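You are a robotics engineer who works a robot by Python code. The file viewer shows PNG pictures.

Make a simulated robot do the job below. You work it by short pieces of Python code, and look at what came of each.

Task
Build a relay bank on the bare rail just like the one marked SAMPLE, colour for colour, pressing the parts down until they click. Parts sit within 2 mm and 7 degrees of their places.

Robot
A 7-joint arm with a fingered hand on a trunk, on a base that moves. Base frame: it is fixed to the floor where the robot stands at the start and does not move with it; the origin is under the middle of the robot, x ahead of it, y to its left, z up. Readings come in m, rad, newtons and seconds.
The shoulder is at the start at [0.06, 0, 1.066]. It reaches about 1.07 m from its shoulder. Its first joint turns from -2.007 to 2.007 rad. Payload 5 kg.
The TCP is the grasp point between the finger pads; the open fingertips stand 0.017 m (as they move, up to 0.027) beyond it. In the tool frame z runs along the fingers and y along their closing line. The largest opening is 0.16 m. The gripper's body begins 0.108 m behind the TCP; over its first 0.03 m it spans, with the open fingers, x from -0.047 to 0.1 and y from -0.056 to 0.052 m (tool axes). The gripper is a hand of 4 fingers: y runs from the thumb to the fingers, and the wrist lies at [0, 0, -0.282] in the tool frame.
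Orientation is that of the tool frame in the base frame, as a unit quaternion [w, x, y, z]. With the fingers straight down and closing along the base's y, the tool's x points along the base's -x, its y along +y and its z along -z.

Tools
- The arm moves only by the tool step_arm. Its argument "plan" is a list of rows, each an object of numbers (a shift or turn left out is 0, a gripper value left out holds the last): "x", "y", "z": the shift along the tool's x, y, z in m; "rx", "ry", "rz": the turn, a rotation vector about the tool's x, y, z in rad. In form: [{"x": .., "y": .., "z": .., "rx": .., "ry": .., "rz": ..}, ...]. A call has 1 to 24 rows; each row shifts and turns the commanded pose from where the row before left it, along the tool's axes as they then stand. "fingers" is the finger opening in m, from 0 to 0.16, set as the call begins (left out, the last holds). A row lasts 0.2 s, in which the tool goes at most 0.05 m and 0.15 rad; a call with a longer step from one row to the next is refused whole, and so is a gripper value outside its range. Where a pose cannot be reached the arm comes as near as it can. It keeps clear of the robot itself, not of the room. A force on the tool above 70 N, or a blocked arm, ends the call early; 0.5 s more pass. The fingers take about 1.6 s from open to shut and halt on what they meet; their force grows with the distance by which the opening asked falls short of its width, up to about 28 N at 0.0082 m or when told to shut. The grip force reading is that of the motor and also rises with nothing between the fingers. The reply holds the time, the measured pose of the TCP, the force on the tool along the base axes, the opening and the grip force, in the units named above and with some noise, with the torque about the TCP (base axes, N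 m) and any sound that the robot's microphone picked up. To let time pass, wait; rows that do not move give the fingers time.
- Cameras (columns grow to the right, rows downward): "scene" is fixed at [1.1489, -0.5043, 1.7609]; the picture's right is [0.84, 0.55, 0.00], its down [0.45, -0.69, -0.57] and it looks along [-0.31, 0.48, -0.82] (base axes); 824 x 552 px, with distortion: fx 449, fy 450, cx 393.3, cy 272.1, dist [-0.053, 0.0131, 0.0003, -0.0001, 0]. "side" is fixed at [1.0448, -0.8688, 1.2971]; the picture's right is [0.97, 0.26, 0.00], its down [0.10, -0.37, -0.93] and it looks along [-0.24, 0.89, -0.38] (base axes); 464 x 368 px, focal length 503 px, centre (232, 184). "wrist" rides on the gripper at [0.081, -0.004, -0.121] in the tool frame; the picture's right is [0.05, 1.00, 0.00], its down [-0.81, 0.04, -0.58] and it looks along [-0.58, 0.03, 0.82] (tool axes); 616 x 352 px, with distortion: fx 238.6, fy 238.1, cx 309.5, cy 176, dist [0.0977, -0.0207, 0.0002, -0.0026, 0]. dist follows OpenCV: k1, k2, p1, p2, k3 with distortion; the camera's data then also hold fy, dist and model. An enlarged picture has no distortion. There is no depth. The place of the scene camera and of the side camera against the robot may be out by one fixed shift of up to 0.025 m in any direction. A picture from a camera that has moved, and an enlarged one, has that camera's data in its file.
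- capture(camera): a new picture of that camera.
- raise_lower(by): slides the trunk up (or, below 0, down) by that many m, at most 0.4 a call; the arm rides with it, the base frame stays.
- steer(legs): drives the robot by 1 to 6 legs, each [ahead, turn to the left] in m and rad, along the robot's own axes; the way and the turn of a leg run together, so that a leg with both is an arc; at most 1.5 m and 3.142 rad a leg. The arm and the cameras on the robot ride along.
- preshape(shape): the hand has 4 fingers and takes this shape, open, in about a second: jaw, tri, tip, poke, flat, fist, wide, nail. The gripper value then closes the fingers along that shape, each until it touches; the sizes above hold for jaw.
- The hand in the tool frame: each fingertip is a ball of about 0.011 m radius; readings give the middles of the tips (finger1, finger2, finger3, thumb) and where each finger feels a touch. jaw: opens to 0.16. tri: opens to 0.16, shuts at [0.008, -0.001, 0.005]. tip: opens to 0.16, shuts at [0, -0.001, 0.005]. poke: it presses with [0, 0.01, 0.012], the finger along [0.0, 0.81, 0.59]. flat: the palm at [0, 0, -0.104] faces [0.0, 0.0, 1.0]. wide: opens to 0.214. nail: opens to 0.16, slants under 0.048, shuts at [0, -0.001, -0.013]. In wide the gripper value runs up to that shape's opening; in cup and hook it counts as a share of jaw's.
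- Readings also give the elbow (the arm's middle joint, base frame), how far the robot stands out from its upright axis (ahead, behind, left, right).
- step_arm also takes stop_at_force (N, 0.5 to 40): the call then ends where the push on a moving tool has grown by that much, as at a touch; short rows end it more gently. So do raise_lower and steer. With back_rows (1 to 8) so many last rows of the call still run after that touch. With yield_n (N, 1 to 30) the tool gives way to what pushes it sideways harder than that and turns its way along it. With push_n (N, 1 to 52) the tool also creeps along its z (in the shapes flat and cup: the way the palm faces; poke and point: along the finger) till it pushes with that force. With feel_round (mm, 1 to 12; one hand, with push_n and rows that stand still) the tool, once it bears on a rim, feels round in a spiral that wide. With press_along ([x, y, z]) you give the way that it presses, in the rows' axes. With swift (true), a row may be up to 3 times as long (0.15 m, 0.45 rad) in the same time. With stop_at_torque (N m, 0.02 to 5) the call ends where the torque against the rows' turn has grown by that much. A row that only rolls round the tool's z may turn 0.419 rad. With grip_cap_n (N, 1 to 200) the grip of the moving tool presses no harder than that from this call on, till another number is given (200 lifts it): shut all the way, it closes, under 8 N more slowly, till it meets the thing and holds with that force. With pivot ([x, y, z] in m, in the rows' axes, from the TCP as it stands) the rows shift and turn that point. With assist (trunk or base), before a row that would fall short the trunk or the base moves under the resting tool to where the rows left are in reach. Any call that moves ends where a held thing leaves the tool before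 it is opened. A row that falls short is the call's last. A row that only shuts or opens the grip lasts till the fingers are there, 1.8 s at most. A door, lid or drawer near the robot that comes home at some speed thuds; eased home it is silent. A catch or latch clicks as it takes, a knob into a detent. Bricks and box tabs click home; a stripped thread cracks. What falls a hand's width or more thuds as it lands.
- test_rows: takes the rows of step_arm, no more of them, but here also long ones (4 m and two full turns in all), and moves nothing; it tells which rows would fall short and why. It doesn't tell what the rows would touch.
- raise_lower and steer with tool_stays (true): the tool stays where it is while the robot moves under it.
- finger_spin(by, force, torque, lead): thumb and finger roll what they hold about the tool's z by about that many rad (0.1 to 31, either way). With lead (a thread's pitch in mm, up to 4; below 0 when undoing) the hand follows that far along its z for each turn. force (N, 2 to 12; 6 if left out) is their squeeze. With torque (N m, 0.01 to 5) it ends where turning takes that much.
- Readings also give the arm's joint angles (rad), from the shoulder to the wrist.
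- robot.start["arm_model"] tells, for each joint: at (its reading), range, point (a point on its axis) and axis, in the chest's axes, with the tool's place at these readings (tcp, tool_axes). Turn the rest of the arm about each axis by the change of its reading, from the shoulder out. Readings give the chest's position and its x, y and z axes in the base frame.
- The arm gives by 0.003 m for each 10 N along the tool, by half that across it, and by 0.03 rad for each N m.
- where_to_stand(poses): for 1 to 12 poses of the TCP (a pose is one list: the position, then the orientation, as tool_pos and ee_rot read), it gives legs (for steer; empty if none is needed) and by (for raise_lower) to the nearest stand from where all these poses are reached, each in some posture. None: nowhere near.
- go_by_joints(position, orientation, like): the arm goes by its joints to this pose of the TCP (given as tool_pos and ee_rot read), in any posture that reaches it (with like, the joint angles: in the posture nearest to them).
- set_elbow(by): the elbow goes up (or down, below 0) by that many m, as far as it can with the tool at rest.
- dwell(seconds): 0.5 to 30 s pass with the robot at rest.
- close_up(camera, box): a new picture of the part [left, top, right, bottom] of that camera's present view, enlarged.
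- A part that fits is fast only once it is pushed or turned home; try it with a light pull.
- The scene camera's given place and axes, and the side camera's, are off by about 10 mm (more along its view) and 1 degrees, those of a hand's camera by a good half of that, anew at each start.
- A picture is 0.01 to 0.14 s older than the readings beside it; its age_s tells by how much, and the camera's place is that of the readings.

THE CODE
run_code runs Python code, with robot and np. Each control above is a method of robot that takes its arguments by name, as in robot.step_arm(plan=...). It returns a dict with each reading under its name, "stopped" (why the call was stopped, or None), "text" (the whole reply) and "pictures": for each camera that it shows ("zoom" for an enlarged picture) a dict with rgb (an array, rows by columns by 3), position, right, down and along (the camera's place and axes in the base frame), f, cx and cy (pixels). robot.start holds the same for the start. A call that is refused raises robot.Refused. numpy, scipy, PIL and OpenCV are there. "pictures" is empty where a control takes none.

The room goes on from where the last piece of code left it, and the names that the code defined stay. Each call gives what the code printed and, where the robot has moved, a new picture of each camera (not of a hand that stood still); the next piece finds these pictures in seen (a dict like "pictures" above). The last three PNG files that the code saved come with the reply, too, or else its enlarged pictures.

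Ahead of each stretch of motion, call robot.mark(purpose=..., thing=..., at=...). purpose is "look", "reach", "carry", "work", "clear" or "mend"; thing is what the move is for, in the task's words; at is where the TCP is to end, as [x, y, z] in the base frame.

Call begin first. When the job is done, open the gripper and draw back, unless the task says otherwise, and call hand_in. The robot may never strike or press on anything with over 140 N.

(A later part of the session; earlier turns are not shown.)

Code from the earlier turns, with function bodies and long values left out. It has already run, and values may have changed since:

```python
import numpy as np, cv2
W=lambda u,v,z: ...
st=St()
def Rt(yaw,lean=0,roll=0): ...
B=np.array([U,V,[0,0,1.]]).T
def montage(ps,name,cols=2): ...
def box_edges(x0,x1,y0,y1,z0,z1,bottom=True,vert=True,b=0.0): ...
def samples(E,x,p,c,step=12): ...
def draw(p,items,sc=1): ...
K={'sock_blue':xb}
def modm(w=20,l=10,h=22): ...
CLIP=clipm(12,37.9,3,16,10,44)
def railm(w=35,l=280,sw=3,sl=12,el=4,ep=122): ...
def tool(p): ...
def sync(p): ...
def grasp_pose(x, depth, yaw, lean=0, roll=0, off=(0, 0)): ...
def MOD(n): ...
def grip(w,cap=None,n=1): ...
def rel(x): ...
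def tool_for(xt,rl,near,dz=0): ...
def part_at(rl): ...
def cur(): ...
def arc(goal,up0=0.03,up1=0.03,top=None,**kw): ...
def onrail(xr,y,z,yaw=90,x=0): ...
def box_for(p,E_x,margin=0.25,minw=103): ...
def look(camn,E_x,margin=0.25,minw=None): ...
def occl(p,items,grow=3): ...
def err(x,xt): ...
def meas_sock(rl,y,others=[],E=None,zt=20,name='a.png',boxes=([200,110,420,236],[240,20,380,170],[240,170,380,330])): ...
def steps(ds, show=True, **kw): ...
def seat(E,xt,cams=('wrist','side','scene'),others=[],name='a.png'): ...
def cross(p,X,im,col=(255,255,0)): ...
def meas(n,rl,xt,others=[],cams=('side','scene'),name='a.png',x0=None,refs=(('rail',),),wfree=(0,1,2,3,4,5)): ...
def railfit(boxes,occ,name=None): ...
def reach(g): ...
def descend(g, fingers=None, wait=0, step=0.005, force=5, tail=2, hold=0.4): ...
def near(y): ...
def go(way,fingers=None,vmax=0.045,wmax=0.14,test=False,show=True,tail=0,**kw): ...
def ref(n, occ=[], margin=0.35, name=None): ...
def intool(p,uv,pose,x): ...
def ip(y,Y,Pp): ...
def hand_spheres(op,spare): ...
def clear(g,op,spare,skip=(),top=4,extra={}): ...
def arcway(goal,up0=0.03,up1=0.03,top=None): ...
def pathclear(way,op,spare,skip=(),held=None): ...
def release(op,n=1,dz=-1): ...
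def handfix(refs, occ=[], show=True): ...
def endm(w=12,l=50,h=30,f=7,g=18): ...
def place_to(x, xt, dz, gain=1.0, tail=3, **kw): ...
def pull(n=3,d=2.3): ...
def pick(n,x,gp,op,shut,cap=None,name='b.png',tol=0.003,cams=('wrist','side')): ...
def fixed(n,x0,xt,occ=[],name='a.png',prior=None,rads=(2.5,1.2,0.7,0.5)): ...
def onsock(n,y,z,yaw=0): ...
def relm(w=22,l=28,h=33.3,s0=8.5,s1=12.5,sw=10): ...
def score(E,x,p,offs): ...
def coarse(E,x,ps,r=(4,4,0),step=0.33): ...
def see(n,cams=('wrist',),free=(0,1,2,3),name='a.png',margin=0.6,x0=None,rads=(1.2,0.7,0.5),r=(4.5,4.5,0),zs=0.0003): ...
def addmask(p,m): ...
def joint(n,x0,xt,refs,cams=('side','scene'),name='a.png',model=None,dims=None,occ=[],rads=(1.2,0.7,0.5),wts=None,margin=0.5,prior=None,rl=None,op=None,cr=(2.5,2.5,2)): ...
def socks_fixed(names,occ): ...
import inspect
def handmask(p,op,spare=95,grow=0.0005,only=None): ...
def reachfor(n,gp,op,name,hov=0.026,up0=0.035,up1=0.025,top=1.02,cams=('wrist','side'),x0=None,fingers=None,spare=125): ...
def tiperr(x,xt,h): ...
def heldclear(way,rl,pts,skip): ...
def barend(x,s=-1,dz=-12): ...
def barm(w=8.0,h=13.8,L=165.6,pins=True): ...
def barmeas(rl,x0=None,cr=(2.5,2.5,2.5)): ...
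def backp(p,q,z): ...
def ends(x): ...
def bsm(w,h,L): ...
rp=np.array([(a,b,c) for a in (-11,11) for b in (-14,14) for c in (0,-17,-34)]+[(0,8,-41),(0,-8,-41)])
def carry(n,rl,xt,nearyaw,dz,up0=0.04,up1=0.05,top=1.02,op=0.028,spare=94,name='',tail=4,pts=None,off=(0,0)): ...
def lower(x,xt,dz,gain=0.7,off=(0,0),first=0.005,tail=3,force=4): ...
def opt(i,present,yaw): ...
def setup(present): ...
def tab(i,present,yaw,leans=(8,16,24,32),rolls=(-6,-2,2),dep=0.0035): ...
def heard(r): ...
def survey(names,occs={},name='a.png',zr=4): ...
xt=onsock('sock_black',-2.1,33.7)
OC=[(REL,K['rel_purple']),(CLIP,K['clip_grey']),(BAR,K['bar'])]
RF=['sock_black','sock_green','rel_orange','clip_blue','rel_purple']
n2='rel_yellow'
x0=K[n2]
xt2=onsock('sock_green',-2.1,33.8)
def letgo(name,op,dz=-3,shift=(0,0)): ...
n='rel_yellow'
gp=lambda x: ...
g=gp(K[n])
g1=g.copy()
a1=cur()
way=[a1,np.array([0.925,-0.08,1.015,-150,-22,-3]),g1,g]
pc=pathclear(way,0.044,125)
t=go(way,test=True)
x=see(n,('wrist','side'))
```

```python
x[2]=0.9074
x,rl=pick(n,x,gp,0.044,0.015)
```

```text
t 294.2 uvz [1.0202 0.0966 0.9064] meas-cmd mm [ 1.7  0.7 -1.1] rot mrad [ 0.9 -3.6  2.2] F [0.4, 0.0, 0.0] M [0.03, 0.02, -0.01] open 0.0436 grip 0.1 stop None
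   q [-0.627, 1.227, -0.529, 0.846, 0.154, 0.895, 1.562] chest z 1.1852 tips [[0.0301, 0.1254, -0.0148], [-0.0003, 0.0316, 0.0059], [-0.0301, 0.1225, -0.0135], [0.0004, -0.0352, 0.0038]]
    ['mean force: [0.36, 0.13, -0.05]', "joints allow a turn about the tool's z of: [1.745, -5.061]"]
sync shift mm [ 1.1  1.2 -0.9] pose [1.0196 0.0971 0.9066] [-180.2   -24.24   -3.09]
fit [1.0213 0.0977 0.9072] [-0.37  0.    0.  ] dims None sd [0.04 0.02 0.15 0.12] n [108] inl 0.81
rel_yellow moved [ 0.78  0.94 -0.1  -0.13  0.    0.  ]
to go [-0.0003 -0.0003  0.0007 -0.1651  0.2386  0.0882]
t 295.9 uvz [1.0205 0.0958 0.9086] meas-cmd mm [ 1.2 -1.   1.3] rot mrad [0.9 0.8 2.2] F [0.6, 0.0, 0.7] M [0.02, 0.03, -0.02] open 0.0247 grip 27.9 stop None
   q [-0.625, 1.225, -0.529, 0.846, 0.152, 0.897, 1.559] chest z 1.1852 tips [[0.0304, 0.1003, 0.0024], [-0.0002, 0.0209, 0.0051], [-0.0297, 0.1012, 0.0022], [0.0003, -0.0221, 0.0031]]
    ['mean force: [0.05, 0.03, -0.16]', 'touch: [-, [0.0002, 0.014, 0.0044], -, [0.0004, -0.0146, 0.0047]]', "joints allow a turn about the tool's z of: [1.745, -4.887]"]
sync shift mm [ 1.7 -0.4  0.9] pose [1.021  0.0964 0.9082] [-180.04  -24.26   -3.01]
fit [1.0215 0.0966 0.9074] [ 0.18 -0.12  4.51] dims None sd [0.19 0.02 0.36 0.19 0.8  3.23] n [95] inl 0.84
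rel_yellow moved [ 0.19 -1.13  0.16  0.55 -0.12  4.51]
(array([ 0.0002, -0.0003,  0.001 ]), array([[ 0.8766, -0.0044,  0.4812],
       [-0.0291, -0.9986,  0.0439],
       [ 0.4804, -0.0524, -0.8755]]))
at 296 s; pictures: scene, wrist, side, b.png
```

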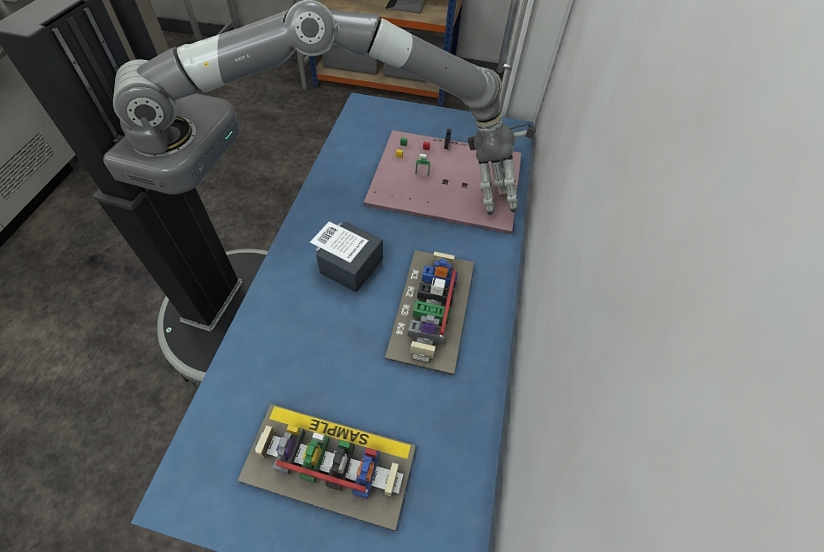

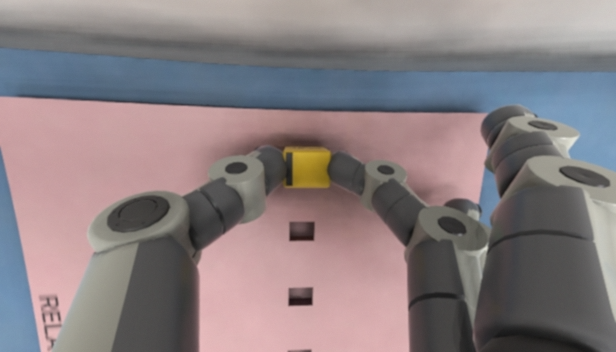

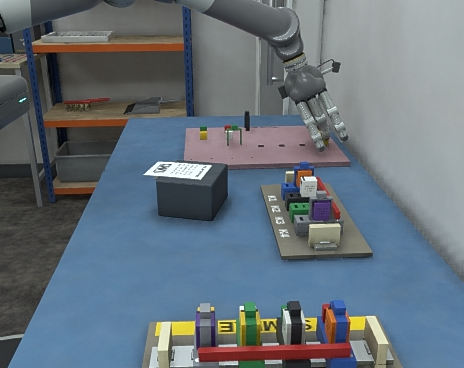

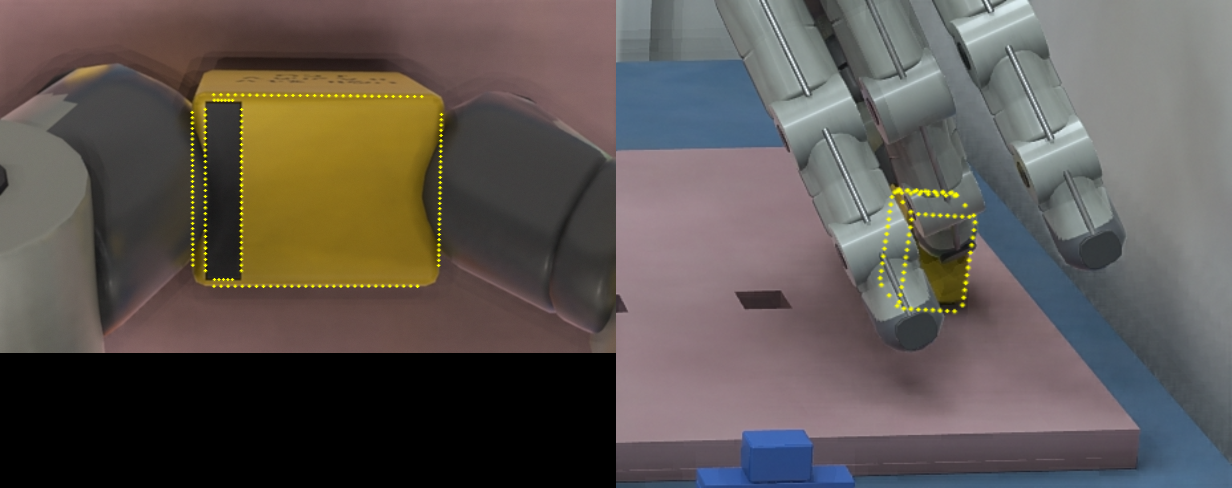

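```python
x[4:]=0;rl=rel(x)
xt=onsock('sock_green',-2.1,33.9)
g=tool_for(xt,rl,-90,0.012);g1=g.copy();g1[2]+=0.062
a1=cur();a1[2]+=0.035;a1[0]-=0.001
way=[a1,np.array([0.915,-0.10,1.025,-148,-24,-3]),g1,g]
pc=pathclear(way,0.028,100,skip=(n,));hc=heldclear(way,rl,rp,(n,'foam','table'));print(pc,hc,[reach(q) for q in way]);t=go(way,test=True);print(t[:60])
assert 'every row' in t and pc[0][0]>2 and hc[0][0]>3
robot.mark(purpose='carry',thing='yellow relay',at=list(W(*tool_for(xt,rl,-90,0)[:3])))
r=go(way,tail=4,vmax=0.04)
RF=['sock_green','sock_black','rel_white','rel_purple','clip_blue']
x=joint(n,None,xt,RF,rl=rl,op=0.028,occ=OC[:2],cr=(3,3,2));print(tiperr(x,xt,40))
```

```text
[(15.0, 'bar', 'f2n'), (16.3, 'wall', 'cam'), (19.0, 'foam', 'tn'), (25.4, 'sock_green', 'tn'), (27.8, 'rel_white', 't')] [(4.9, 'sock_green'), (11.1, 'bar'), (21.2, 'rail'), (27.3, 'sock_black'), (27.8, 'sock_grey')] [0.7428, 0.6148, 0.7551, 0.7512]
every row is in reach
fingertips at the last pose, as now be
t 300.3 uvz [ 0.8993 -0.3327  0.9469] meas-cmd mm [-1.1  1.2  1.6] rot mrad [-4.   4.8 -4.3] F [-0.5, -0.6, -0.1] M [0.01, -0.01, -0.02] open 0.0247 grip 27.8 stop None
   q [0.412, 1.15, 0.148, 0.798, -0.195, 1.593, -0.953] chest z 1.1852 tips [[0.0302, 0.0937, 0.0048], [-0.0002, 0.0209, 0.0051], [-0.0297, 0.0942, 0.0042], [0.0003, -0.0221, 0.0031]]
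    ['mean force: [-0.49, 0.2, -0.59]', 'touch: [-, [-0.0002, 0.0143, 0.0048], -, [0.0002, -0.0138, 0.0042]]', "joints allow a turn about the tool's z of: [4.363, -2.269]"]
sync shift mm [-1.7  0.6  0.2] pose [ 0.8987 -0.3333  0.9455] [-90.77 -24.23  -2.72]
handfix [ 0.1  -1.26 -1.59 -0.03 -0.11 -0.16]
fit [ 0.8987 -0.3311  0.9478] [89.47 -0.25  0.97] dims None sd [0.03 0.07 0.11 0.22 0.65 0.26] n [97, 41, 0] inl 0.92
predicted err [-1.78  1.79 13.76 -0.13  0.09  0.42] 
joint err [-1.52  2.21 15.28 -0.26 -0.25  0.97]
[-2.2   2.04 15.29]
at 300 s; pictures: scene, wrist, side, a.png
```

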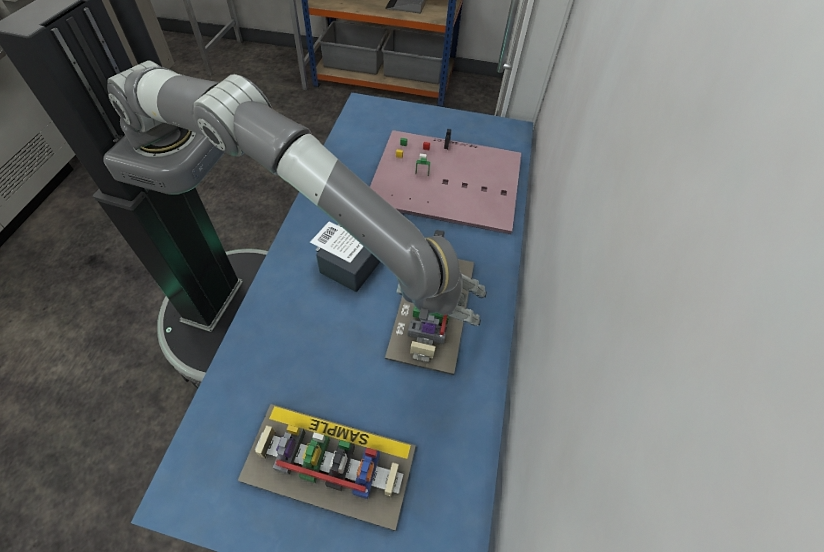

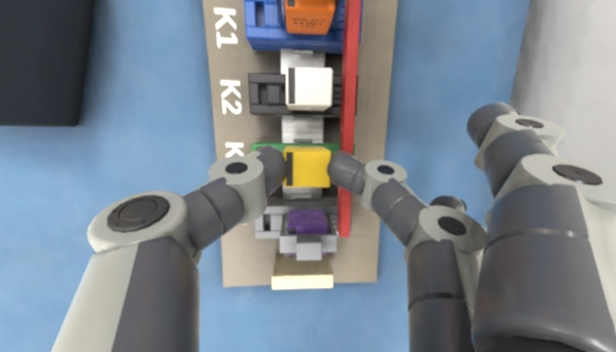

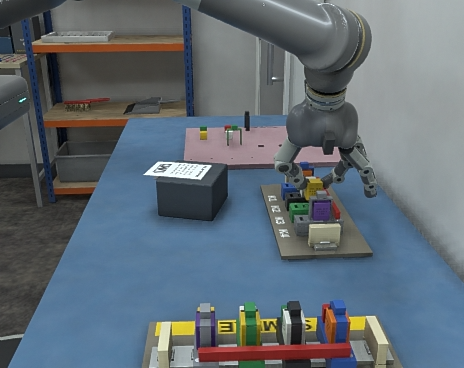

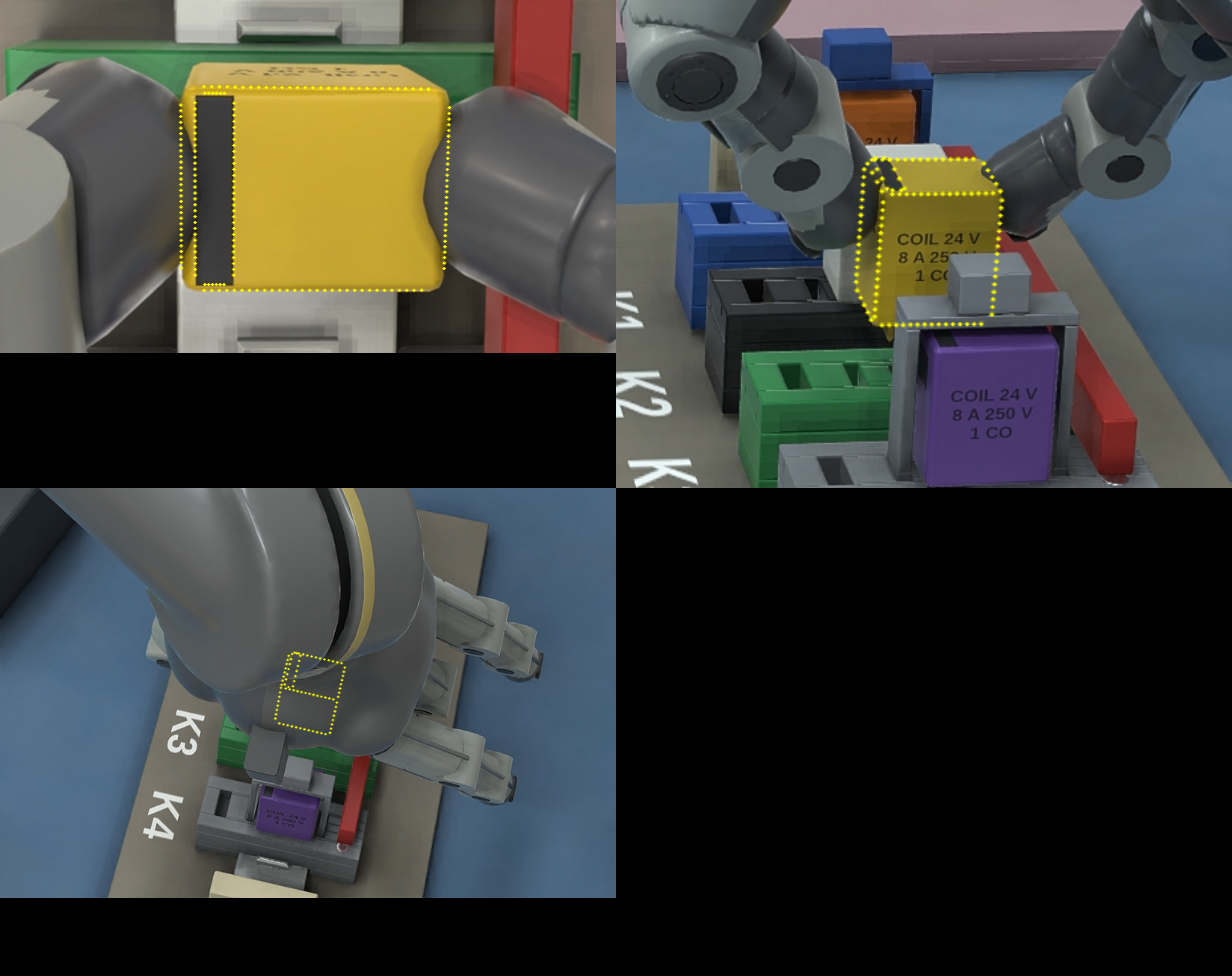

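```python
src=inspect.getsource(samples).replace('max(v1,v2)<0.08','max(v1,v2)<GRAZE');GRAZE=0.02;exec(src)
x=joint(n,x,xt,RF,op=0.028,occ=OC[:2],cr=(0.5,0.5,0.5),cams=('side',),rads=(1.5,1.0,0.7,0.5));print(tiperr(x,xt,40))
```

```text
sync shift mm [ 0.  -1.2 -1.6] pose [ 0.8987 -0.3333  0.9455] [-90.77 -24.23  -2.72]
handfix [ 0.1  -1.26 -1.57 -0.02 -0.1  -0.15]
fit [ 0.8987 -0.3311  0.9478] [89.48  0.05  1.02] dims None sd [0.03 0.05 0.08 0.18 0.13 0.26] n [120, 41] inl 0.91
predicted err [-1.52  2.21 15.28 -0.26 -0.25  0.97] 
joint err [-1.52  2.2  15.26 -0.25  0.05  1.02]
[-2.23  2.23 15.27]
at 300 s; pictures: a.png
```

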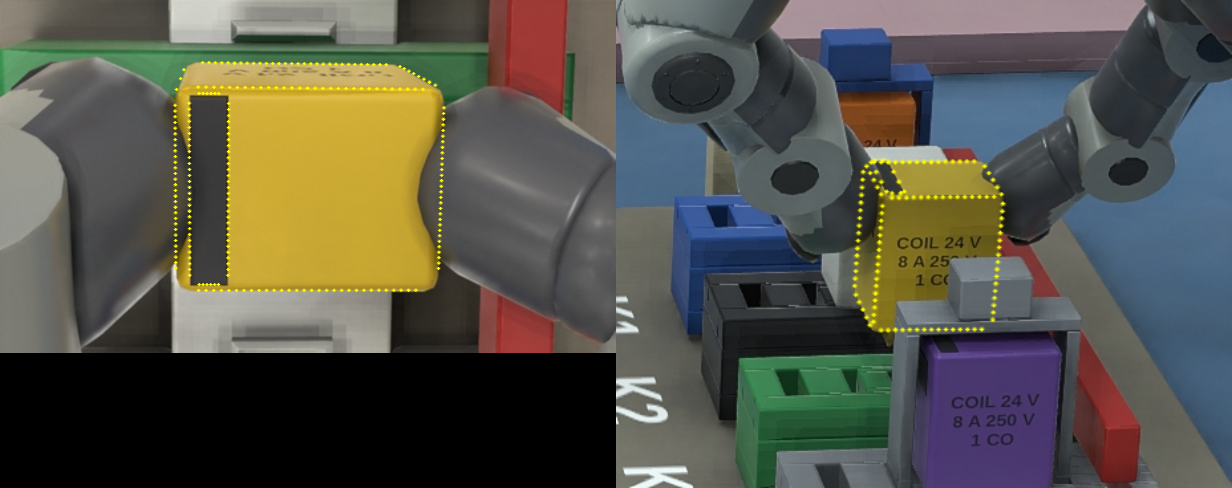

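```python
rl=place_to(x,xt+np.array([-0.0002,0.0004,0,0,0,0]),0.0098,gain=0.7,tail=4)
x=joint(n,None,xt,RF,rl=rl,op=0.028,occ=OC[:2],cams=('side',));print(tiperr(x,xt,40))
```

```text
t 301.8 uvz [ 0.8991 -0.3363  0.9402] meas-cmd mm [-0.9 -2.4 -1.4] rot mrad [-0.6  1.5  0.8] F [0.2, 0.4, -0.6] M [0.0, 0.01, 0.02] open 0.0247 grip 28.3 stop None
   q [0.417, 1.162, 0.152, 0.787, -0.194, 1.59, -0.967] chest z 1.1852 tips [[0.0302, 0.0937, 0.0048], [-0.0002, 0.0209, 0.0051], [-0.0297, 0.0942, 0.0042], [0.0003, -0.0221, 0.0031]]
    ['mean force: [0.07, 0.03, -0.23]', 'touch: [-, [0.0001, 0.0136, 0.005], -, [-0.0005, -0.0145, 0.0041]]', "joints allow a turn about the tool's z of: [4.363, -2.269]"]
sync shift mm [-1.  -0.6 -0.5] pose [ 0.899  -0.3345  0.9411] [-90.15 -24.51  -3.13]
handfix [-0.51 -0.08 -0.75 -0.03 -0.   -0.07]
fit [ 0.8996 -0.3334  0.9425] [89.96  0.22  0.51] dims None sd [0.03 0.05 0.08 0.19 0.13 0.22] n [119, 40] inl 0.94
predicted err [-0.61 -0.13 10.05  0.21  0.21  0.57] 
joint err [-0.61 -0.12 10.06  0.22  0.22  0.51]
[-0.96  0.04 10.06]
at 302 s; pictures: scene, wrist, side, a.png
```

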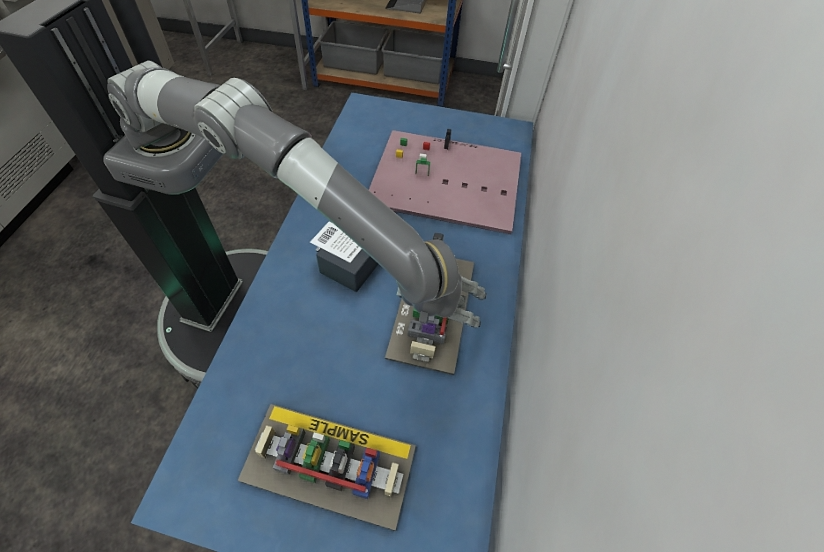

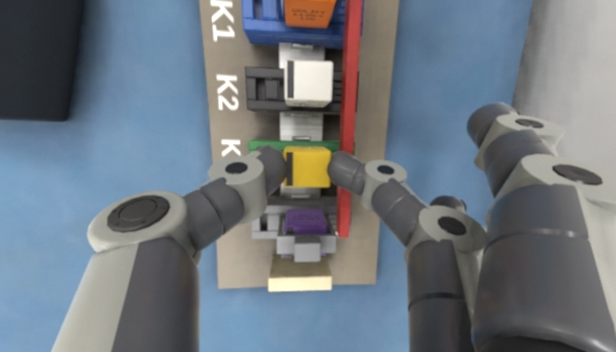

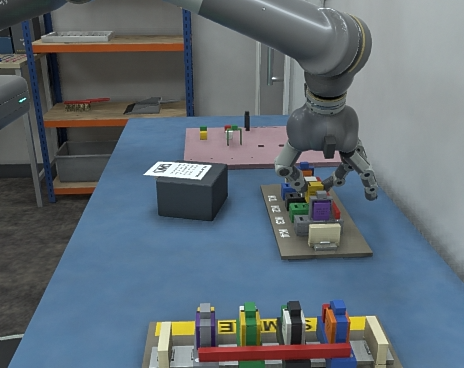

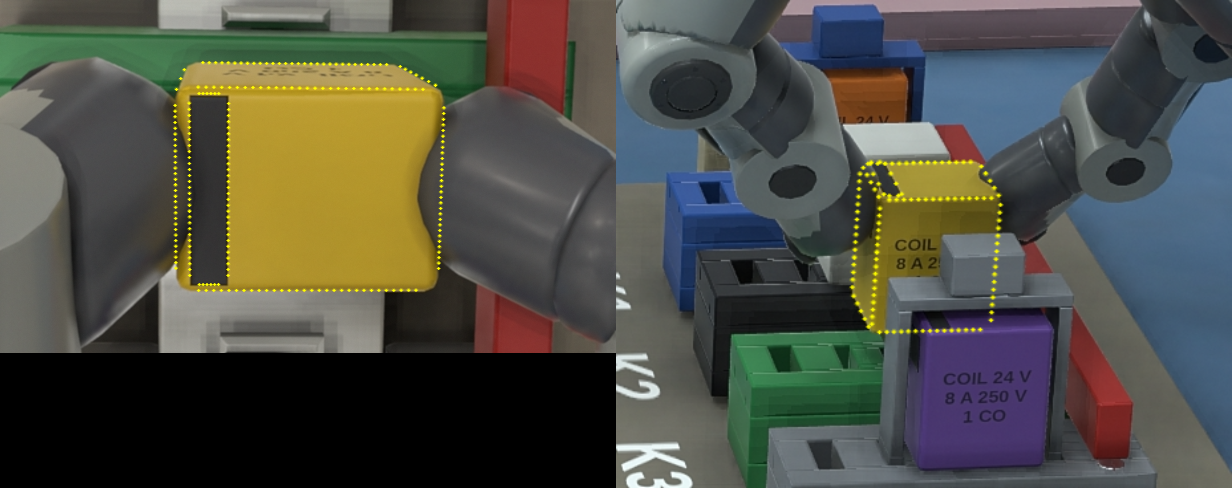

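```python
robot.mark(purpose='work',thing='yellow relay',at=list(W(xt[0],xt[1],xt[2]-0.001)))
rl=rel(x)
r=steps([(0.8,0.25,-1.0),(0,0,-1.6),(0,0,-2)]+[(-0.05,0.08,-2.2)]*6,stop_at_force=14)
x=joint(n,xt+np.array([0,0,0.003,0,0,0]),xt,RF,op=0.028,occ=OC[:2],cams=('side',),cr=(1.5,1.5,4.5));print(tiperr(x,xt,40))
```

```text
t 303.9 uvz [ 0.9008 -0.3356  0.9316] meas-cmd mm [ 0.7 -1.9  7.6] rot mrad [ 0.7 -6.9 -0.7] F [-1.0, 0.5, 11.2] M [0.04, 0.01, -0.01] open 0.0254 grip 28.2 stop None
   q [0.417, 1.18, 0.154, 0.784, -0.185, 1.569, -0.965] chest z 1.1851 tips [[0.0302, 0.0937, 0.0048], [-0.0002, 0.0209, 0.0051], [-0.0297, 0.0942, 0.0042], [0.0003, -0.0221, 0.0031]]
    ['touch: [-, [0.001, 0.0138, 0.0054], -, [-0.0005, -0.0138, 0.0029]]', "joints allow a turn about the tool's z of: [4.363, -2.269]", 'heard: snap']
sync shift mm [-1.4 -0.8  5.8] pose [ 0.8987 -0.3345  0.9298] [-90.08 -24.42  -3.38]
handfix [-1.44 -0.63 -1.25 -0.09 -0.12 -0.07]
fit [ 0.9004 -0.333   0.9325] [89.94  0.01  0.41] dims None sd [0.03 0.05 0.09 0.2  0.13 0.24] n [118, 33] inl 0.9
predicted err [0. 0. 3. 0. 0. 0.] 
joint err [0.18 0.29 0.02 0.21 0.01 0.41]
[-0.1   0.29  0.03]
at 304 s; pictures: scene, wrist, side, a.png
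```

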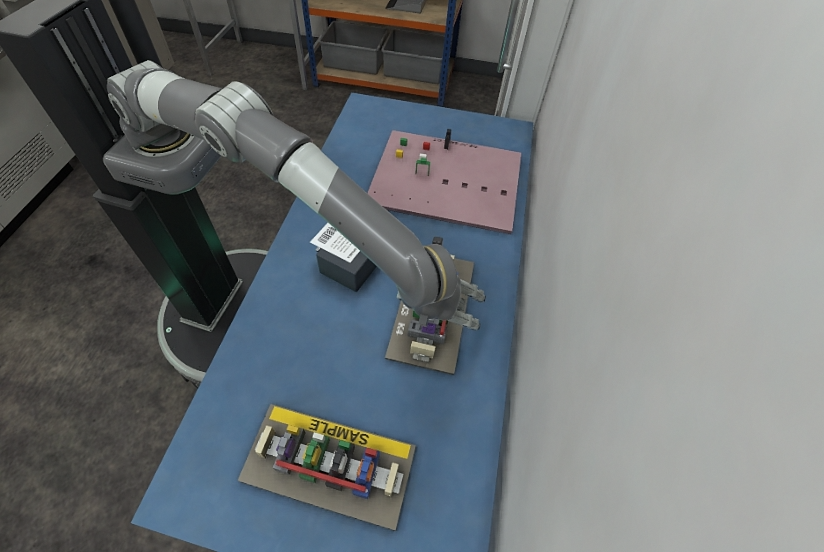

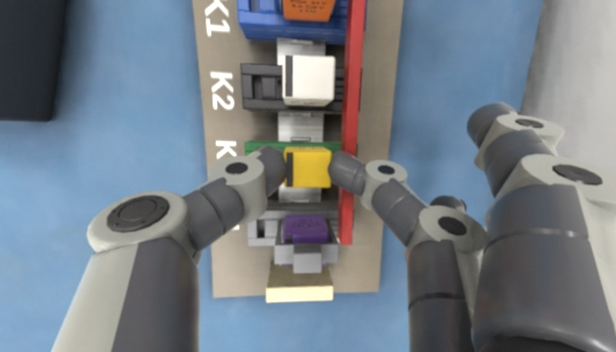

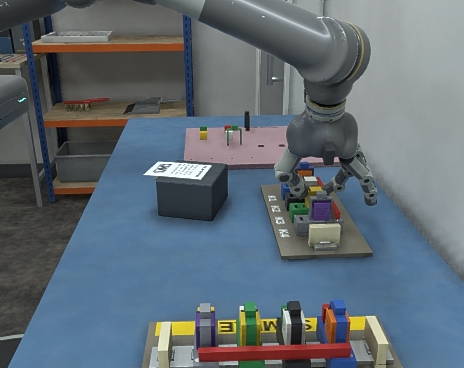

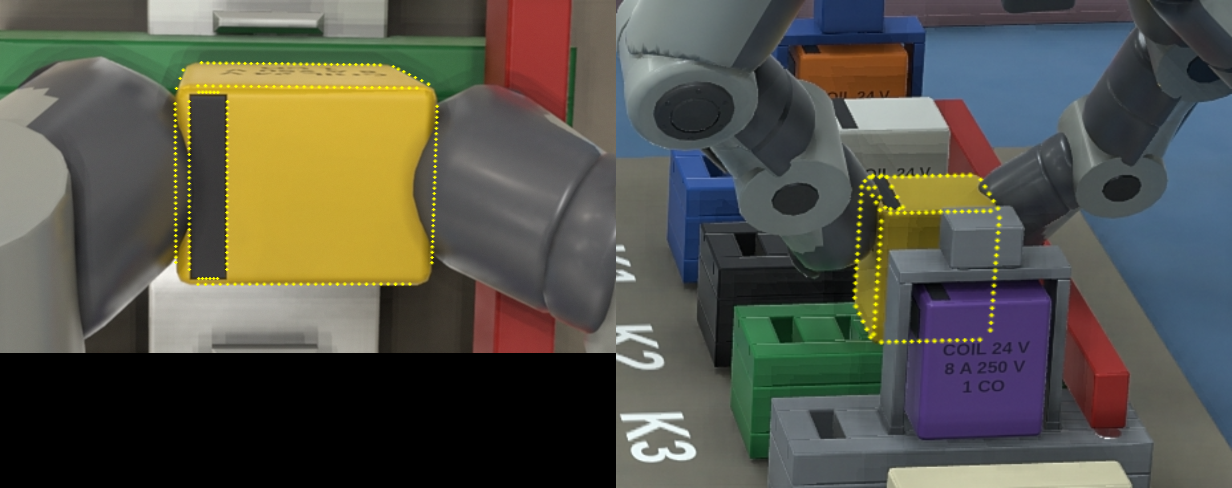

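```python
r=steps([(0.2,-0.2,4),(0.1,-0.1,3),(0,0,1.8)]+[(0,0,0)]*3)
x=joint(n,x,xt,RF,op=0.028,occ=OC[:2],cams=('side',),cr=(1,1,2));K[n]=np.r_[x[:3],89.73,0,0]
```

```text
t 305.1 uvz [ 0.9009 -0.3356  0.9321] meas-cmd mm [ 0.4 -1.4 -7.6] rot mrad [-4.  -0.6 -1.7] F [-0.2, -1.1, -2.6] M [0.02, -0.02, 0.01] open 0.0253 grip 28.0 stop None
   q [0.415, 1.176, 0.154, 0.787, -0.187, 1.573, -0.963] chest z 1.1856 tips [[0.0302, 0.0937, 0.0048], [-0.0002, 0.0209, 0.0051], [-0.0297, 0.0942, 0.0042], [0.0003, -0.0221, 0.0031]]
    ['mean force: [-0.78, 0.03, -1.89]', 'touch: [-, [0.0006, 0.0143, 0.0056], -, [-0.0002, -0.0148, 0.0036]]', "joints allow a turn about the tool's z of: [4.363, -2.269]"]
sync shift mm [ 0.3 -0.8 -9.2] pose [ 0.9008 -0.335   0.9305] [-90.18 -24.43  -3.18]
handfix [ 0.62 -1.05 -1.06 -0.13 -0.06 -0.06]
fit [ 0.9004 -0.333   0.9325] [89.99 -0.06  0.34] dims None sd [0.03 0.05 0.09 0.19 0.13 0.22] n [119, 34] inl 0.93
predicted err [0.18 0.29 0.02 0.21 0.01 0.41] 
joint err [ 0.15  0.3  -0.01  0.26 -0.06  0.34]
at 305 s; pictures: scene, wrist, side, a.png
```

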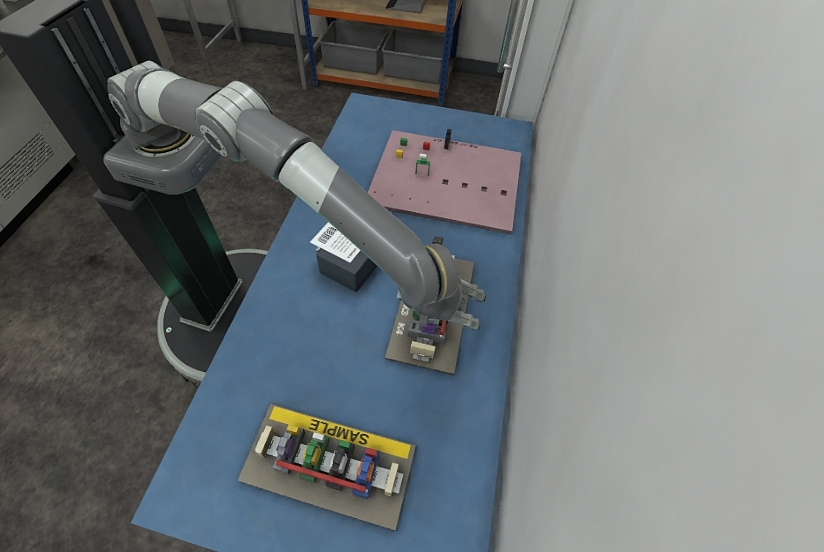

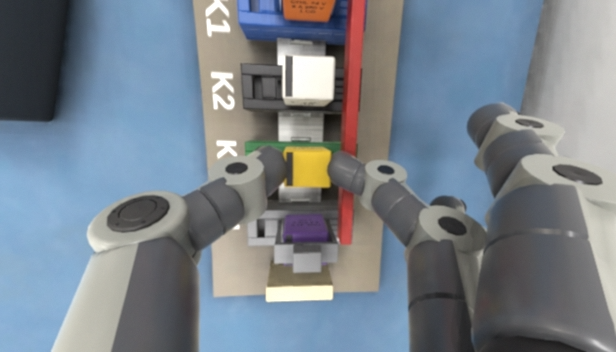

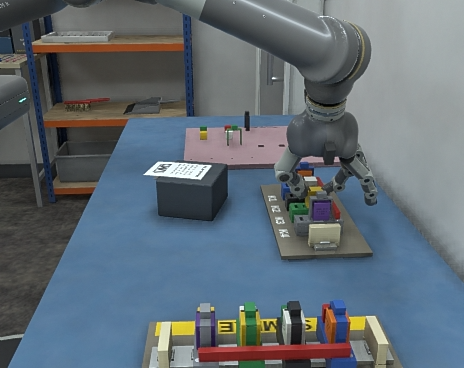

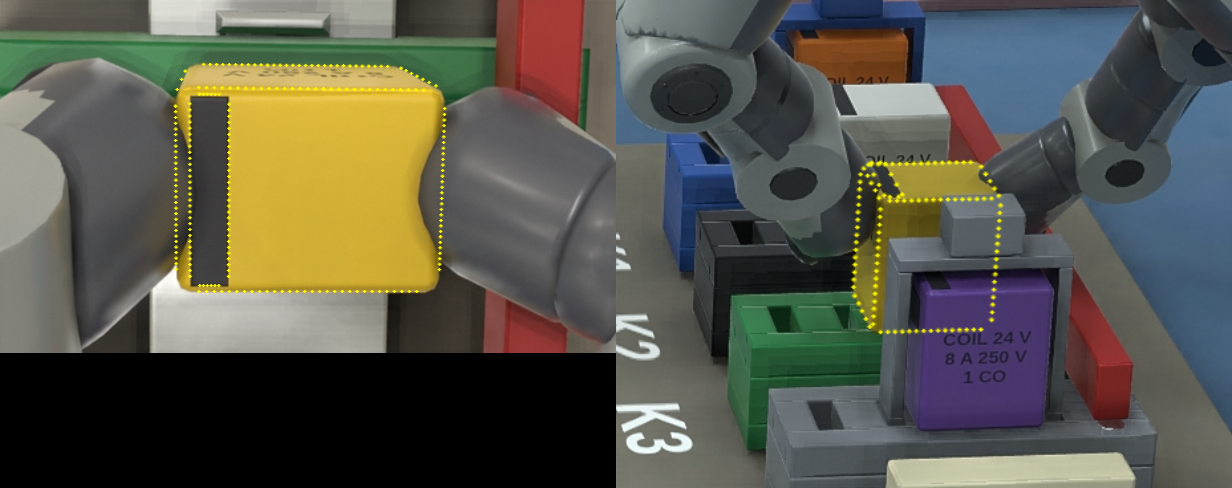

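```python
letgo('yellow relay',0.044,dz=-1.5)
kc=K['clip_grey'];top=np.array([kc[0],kc[1],kc[2]+0.0112])
def tip_pose(pt,yaw,lean,roll,loc=(0,0.0322,0.0195)):
    R=B.T@Rt(yaw,lean,roll);return np.r_[np.array(pt)-R@np.array(loc),yaw,lean,roll]
g=tip_pose(top+[0,0,0.007],-90.3,-6,-3);a1=cur();a1[2]+=0.04;g1=g.copy();g1[2]+=0.012
m=(a1+g1)/2;m[2]=g1[2]+0.003
way=[a1,m,g1,g];pc=pathclear(way,0.044,125);print(np.round(g,4),pc,[reach(q) for q in way]);t=go(way,test=True);print(t[:60])
assert 'every row' in t and pc[0][0]>2
robot.mark(purpose='mend',thing='grey clip',at=list(W(g[0],g[1],g[2]-0.008)))
r=go(way,tail=2,vmax=0.025)
kk=kc.copy();kk[2]+=0.0012
ps=[look(c,[(CLIP,kk)],1.0) for c in ('wrist','side','scene')];sync(ps[0])
tp=B.T@(st.p+st.R@np.array([0,0.0322,0.0195]));print('nail over knob',np.round((tp-top)*1000,1))
montage([draw(q,[(CLIP,kk),(box_edges(-4,4,-.5,.5,0,.5),np.r_[tp,90,0,0])]) for q in ps],'a.png')
```

```text
relaxed [] [-1.5, -0.6, -0.8]
release [] [-0.9, -0.6, 0.6] 0.0445
sync shift mm [ 0.7 -1.1  0.3] pose [ 0.901  -0.335   0.9304] [-90.19 -24.45  -3.14]
[  0.8671  -0.3851   0.9725 -90.3     -6.      -3.    ] [(6.3, 'bar', 'f2n'), (7.6, 'rel_yellow', 't'), (8.2, 'clip_grey', 'f2n'), (15.8, 'sock_green', 'tn'), (22.3, 'rel_purple', 'f2n')] [0.7535, 0.7338, 0.7116, 0.7103]
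every row is in reach
fingertips at the last pose, as now be
t 308.8 uvz [ 0.8681 -0.3864  0.9728] meas-cmd mm [ 1.  -1.3  0.3] rot mrad [-1.7 -6.5 -5.4] F [0.4, 0.5, 0.2] M [-0.01, -0.03, 0.01] open 0.0445 grip 0.0 stop None
   q [0.347, 0.93, 0.035, 1.082, -0.272, 1.319, -0.808] chest z 1.1857 tips [[0.0298, 0.1226, -0.0123], [-0.0002, 0.0332, 0.007], [-0.0298, 0.1242, -0.0142], [-0.0005, -0.0346, 0.0046]]
    ['mean force: [-0.02, -0.11, -0.48]', "joints allow a turn about the tool's z of: [5.061, -2.443]"]
sync shift mm [-0.4 -0.4  0.6] pose [ 0.8667 -0.3855  0.9731] [-90.47  -5.8   -3.18]
nail over knob [-0.4 -0.6  7.6]
at 309 s; pictures: scene, wrist, side, a.png
```

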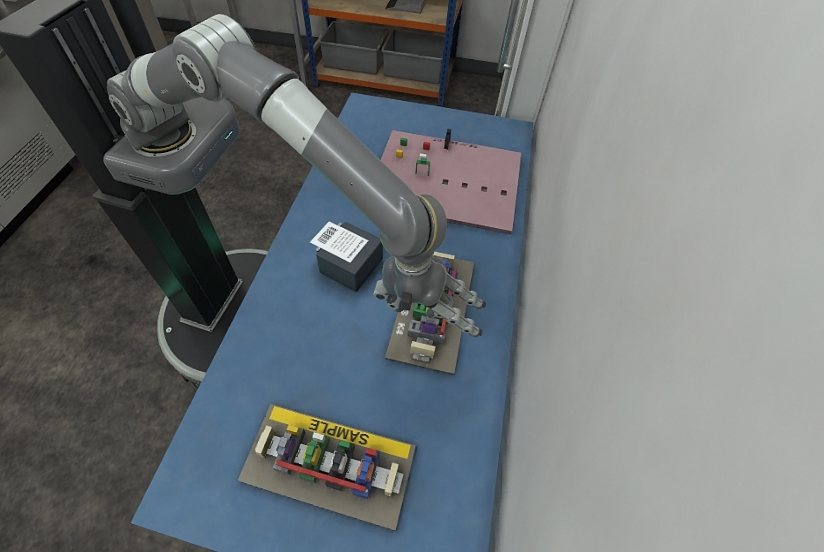

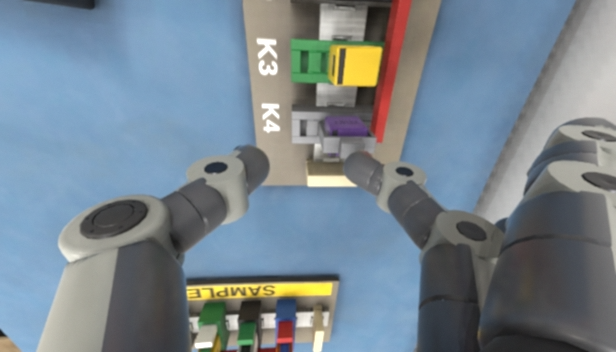

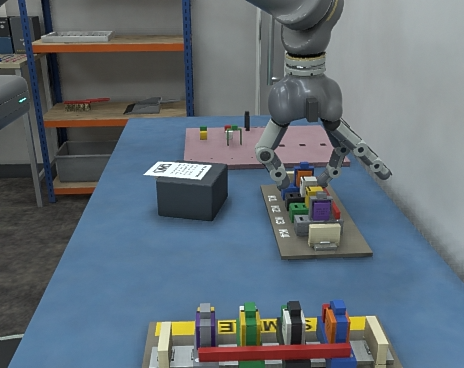

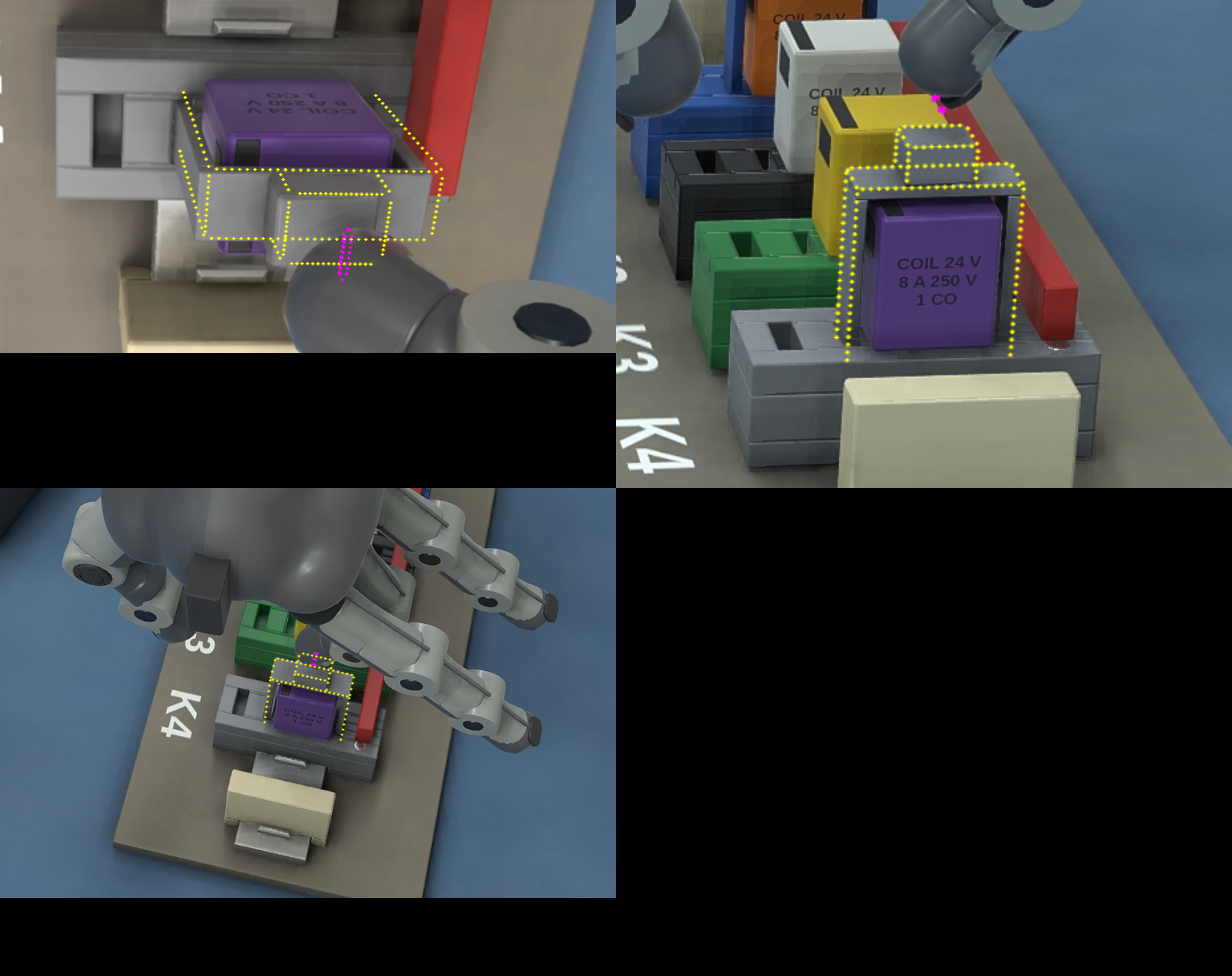

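```python
r=steps([(-0.8,0.3,-3),(-0.4,0.2,-3)]+[(0,0,-2)]*7,stop_at_force=12)
res=survey(['clip_grey'],occs={'clip_grey':['end2']})
```

```text
t 311.2 uvz [ 0.8657 -0.385   0.9626] meas-cmd mm [0.2 0.  9.5] rot mrad [  1.9 -11.1   1.9] F [0.0, -0.6, 3.7] M [0.08, -0.16, -0.03] open 0.0456 grip 0.0 stop stopped in row 9: the force on the tool changed by as much as was asked; the commanded pose now lies on the row's line, as far along as the tool got
   q [0.351, 0.929, 0.04, 1.115, -0.255, 1.269, -0.796] chest z 1.1855 tips [[0.0298, 0.1226, -0.0123], [0.0004, 0.034, 0.0064], [-0.0298, 0.1242, -0.0142], [-0.0005, -0.0346, 0.0046]]
    ['touch: [-, [-0.0063, 0.0325, 0.0191], -, -]', "joints allow a turn about the tool's z of: [5.061, -2.443]", 'heard: snap', "stopped in row 9: the force on the tool changed by as much as was asked; the commanded pose now lies on the row's line, as far along as the tool got"]
clip_grey [-0.41 -0.25  0.04 -0.02  0.11 -0.16]
at 311 s; pictures: scene, wrist, side, a.png
```

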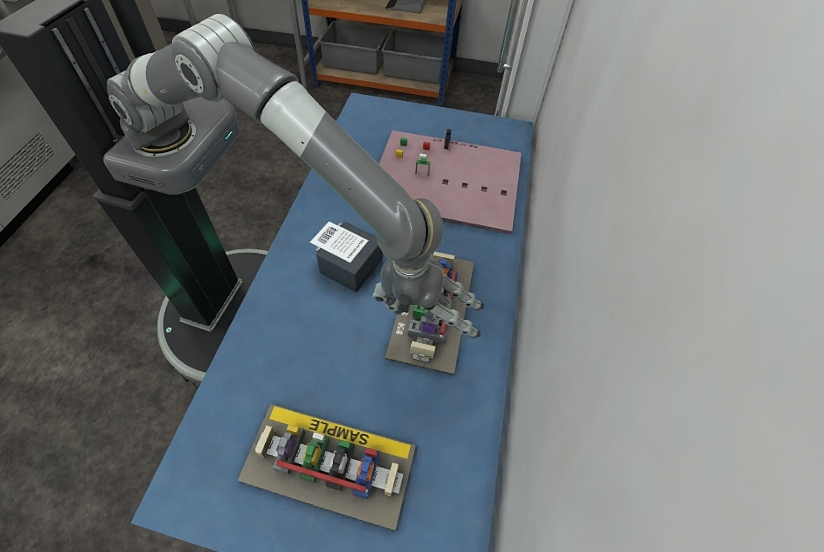

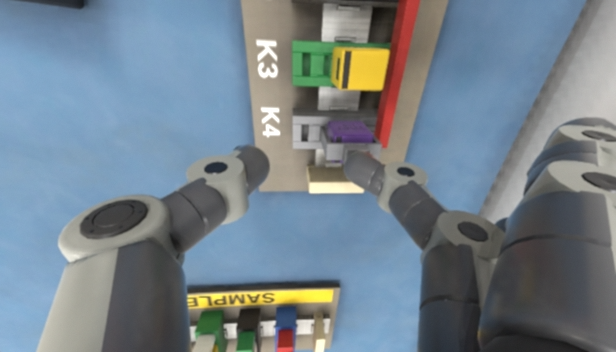

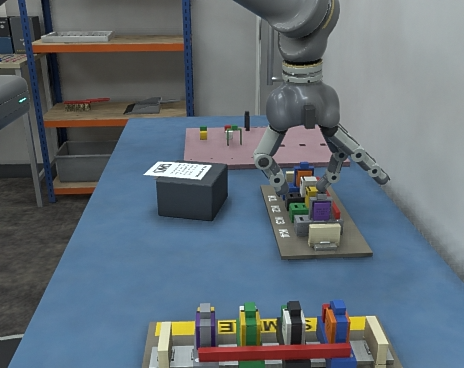

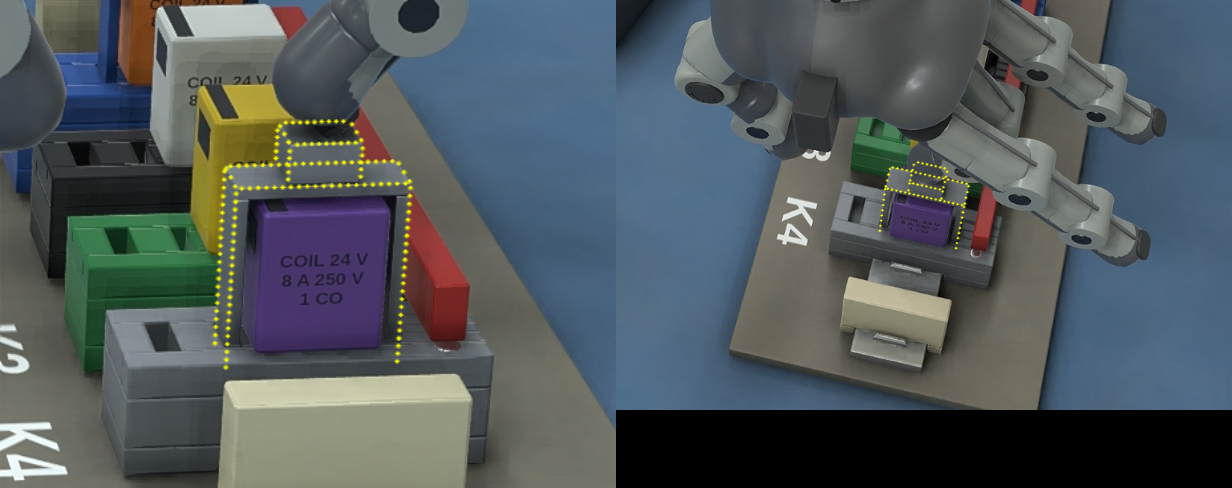

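```python
sync(robot.capture(camera='wrist')['pictures']['wrist'])
n='clip_green'
gp=lambda x:np.array(grasp_pose(x,0.0062,x[3],-7,-3))
print(clear(gp(K[n]),0.054,125,skip=(n,)),clear(gp(K[n]),0.038,94,skip=(n,)))
def reachfor(n,gp,op,name,hov=0.026,up0=0.035,up1=0.025,top=1.02,cams=('wrist','side'),x0=None,fingers=None,spare=125,skip=(),tail=3):
    x0=K[n] if x0 is None else x0
    g=gp(x0);g[2]+=hov;way=arcway(g,up0,up1,top=top)
    pc=pathclear(way,op,spare,skip=skip);print(pc,[reach(q) for q in way]);t=go(way,test=True);print(t[:60])
    assert 'every row is in reach' in t and pc[0][0]>2
    robot.mark(purpose='reach',thing=name,at=list(W(*gp(x0)[:3])))
    r=go(way,tail=tail,fingers=fingers)
    x=see(n,cams,x0=x0);print('to grasp',np.round(gp(x)-cur(),4));return x
x=reachfor(n,gp,0.054,'green clip',hov=0.024,up0=0.025,up1=0.025,top=1.01,fingers=0.054,skip=('clip_grey',))
```

```text
sync shift mm [0.1 0.2 0.5] pose [ 0.8658 -0.3848  0.9631] [-90.22  -5.71  -3.88]
[(21.2, 'foam', 'tn'), (32.0, 'table', 'tn'), (45.6, 'mod_white', 't'), (51.2, 'mod_yellow', 't')] [(21.3, 'foam', 'tn'), (32.1, 'table', 'tn'), (43.4, 'mod_white', 't'), (54.4, 'mod_yellow', 't')]
[(13.6, 'clip_green', 't'), (19.9, 'rel_purple', 'f2n'), (40.3, 'rel_yellow', 'f2n'), (44.4, 'bar', 'f2n'), (45.2, 'foam', 'tn')] [0.7062, 0.6173, 0.6124, 0.6105]
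every row is in reach
fingertips at the last pose, as now be
t 314.7 uvz [0.7892 0.1113 0.9411] meas-cmd mm [ 1.6 -1.3  0.4] rot mrad [-1.8 10.5 -0.3] F [-0.3, 0.7, 0.8] M [0.02, 0.01, -0.01] open 0.0544 grip 0.1 stop None
   q [-0.354, 0.737, 0.108, 1.543, -0.195, 0.922, 0.024] chest z 1.1857 tips [[0.0298, 0.1226, -0.0123], [-0.0006, 0.0384, 0.0072], [-0.0298, 0.1242, -0.0142], [-0.0006, -0.0384, 0.004]]
    ['mean force: [0.01, 0.24, -0.33]', "joints allow a turn about the tool's z of: [4.189, -3.491]"]
sync shift mm [1.3 0.9 0.3] pose [0.7889 0.1135 0.941 ] [-86.81  -7.28  -2.31]
fit [0.7879 0.1131 0.9159] [-86.05   0.     0.  ] dims None sd [0.03 0.09 0.21 0.16] n [102] inl 0.83
clip_green moved [ 1.28  0.02 -2.02  0.57  0.    0.  ]
to grasp [-0.     -0.0009 -0.0263  0.7601  0.2768 -0.6908]
at 315 s; pictures: scene, wrist, side, a.png
```

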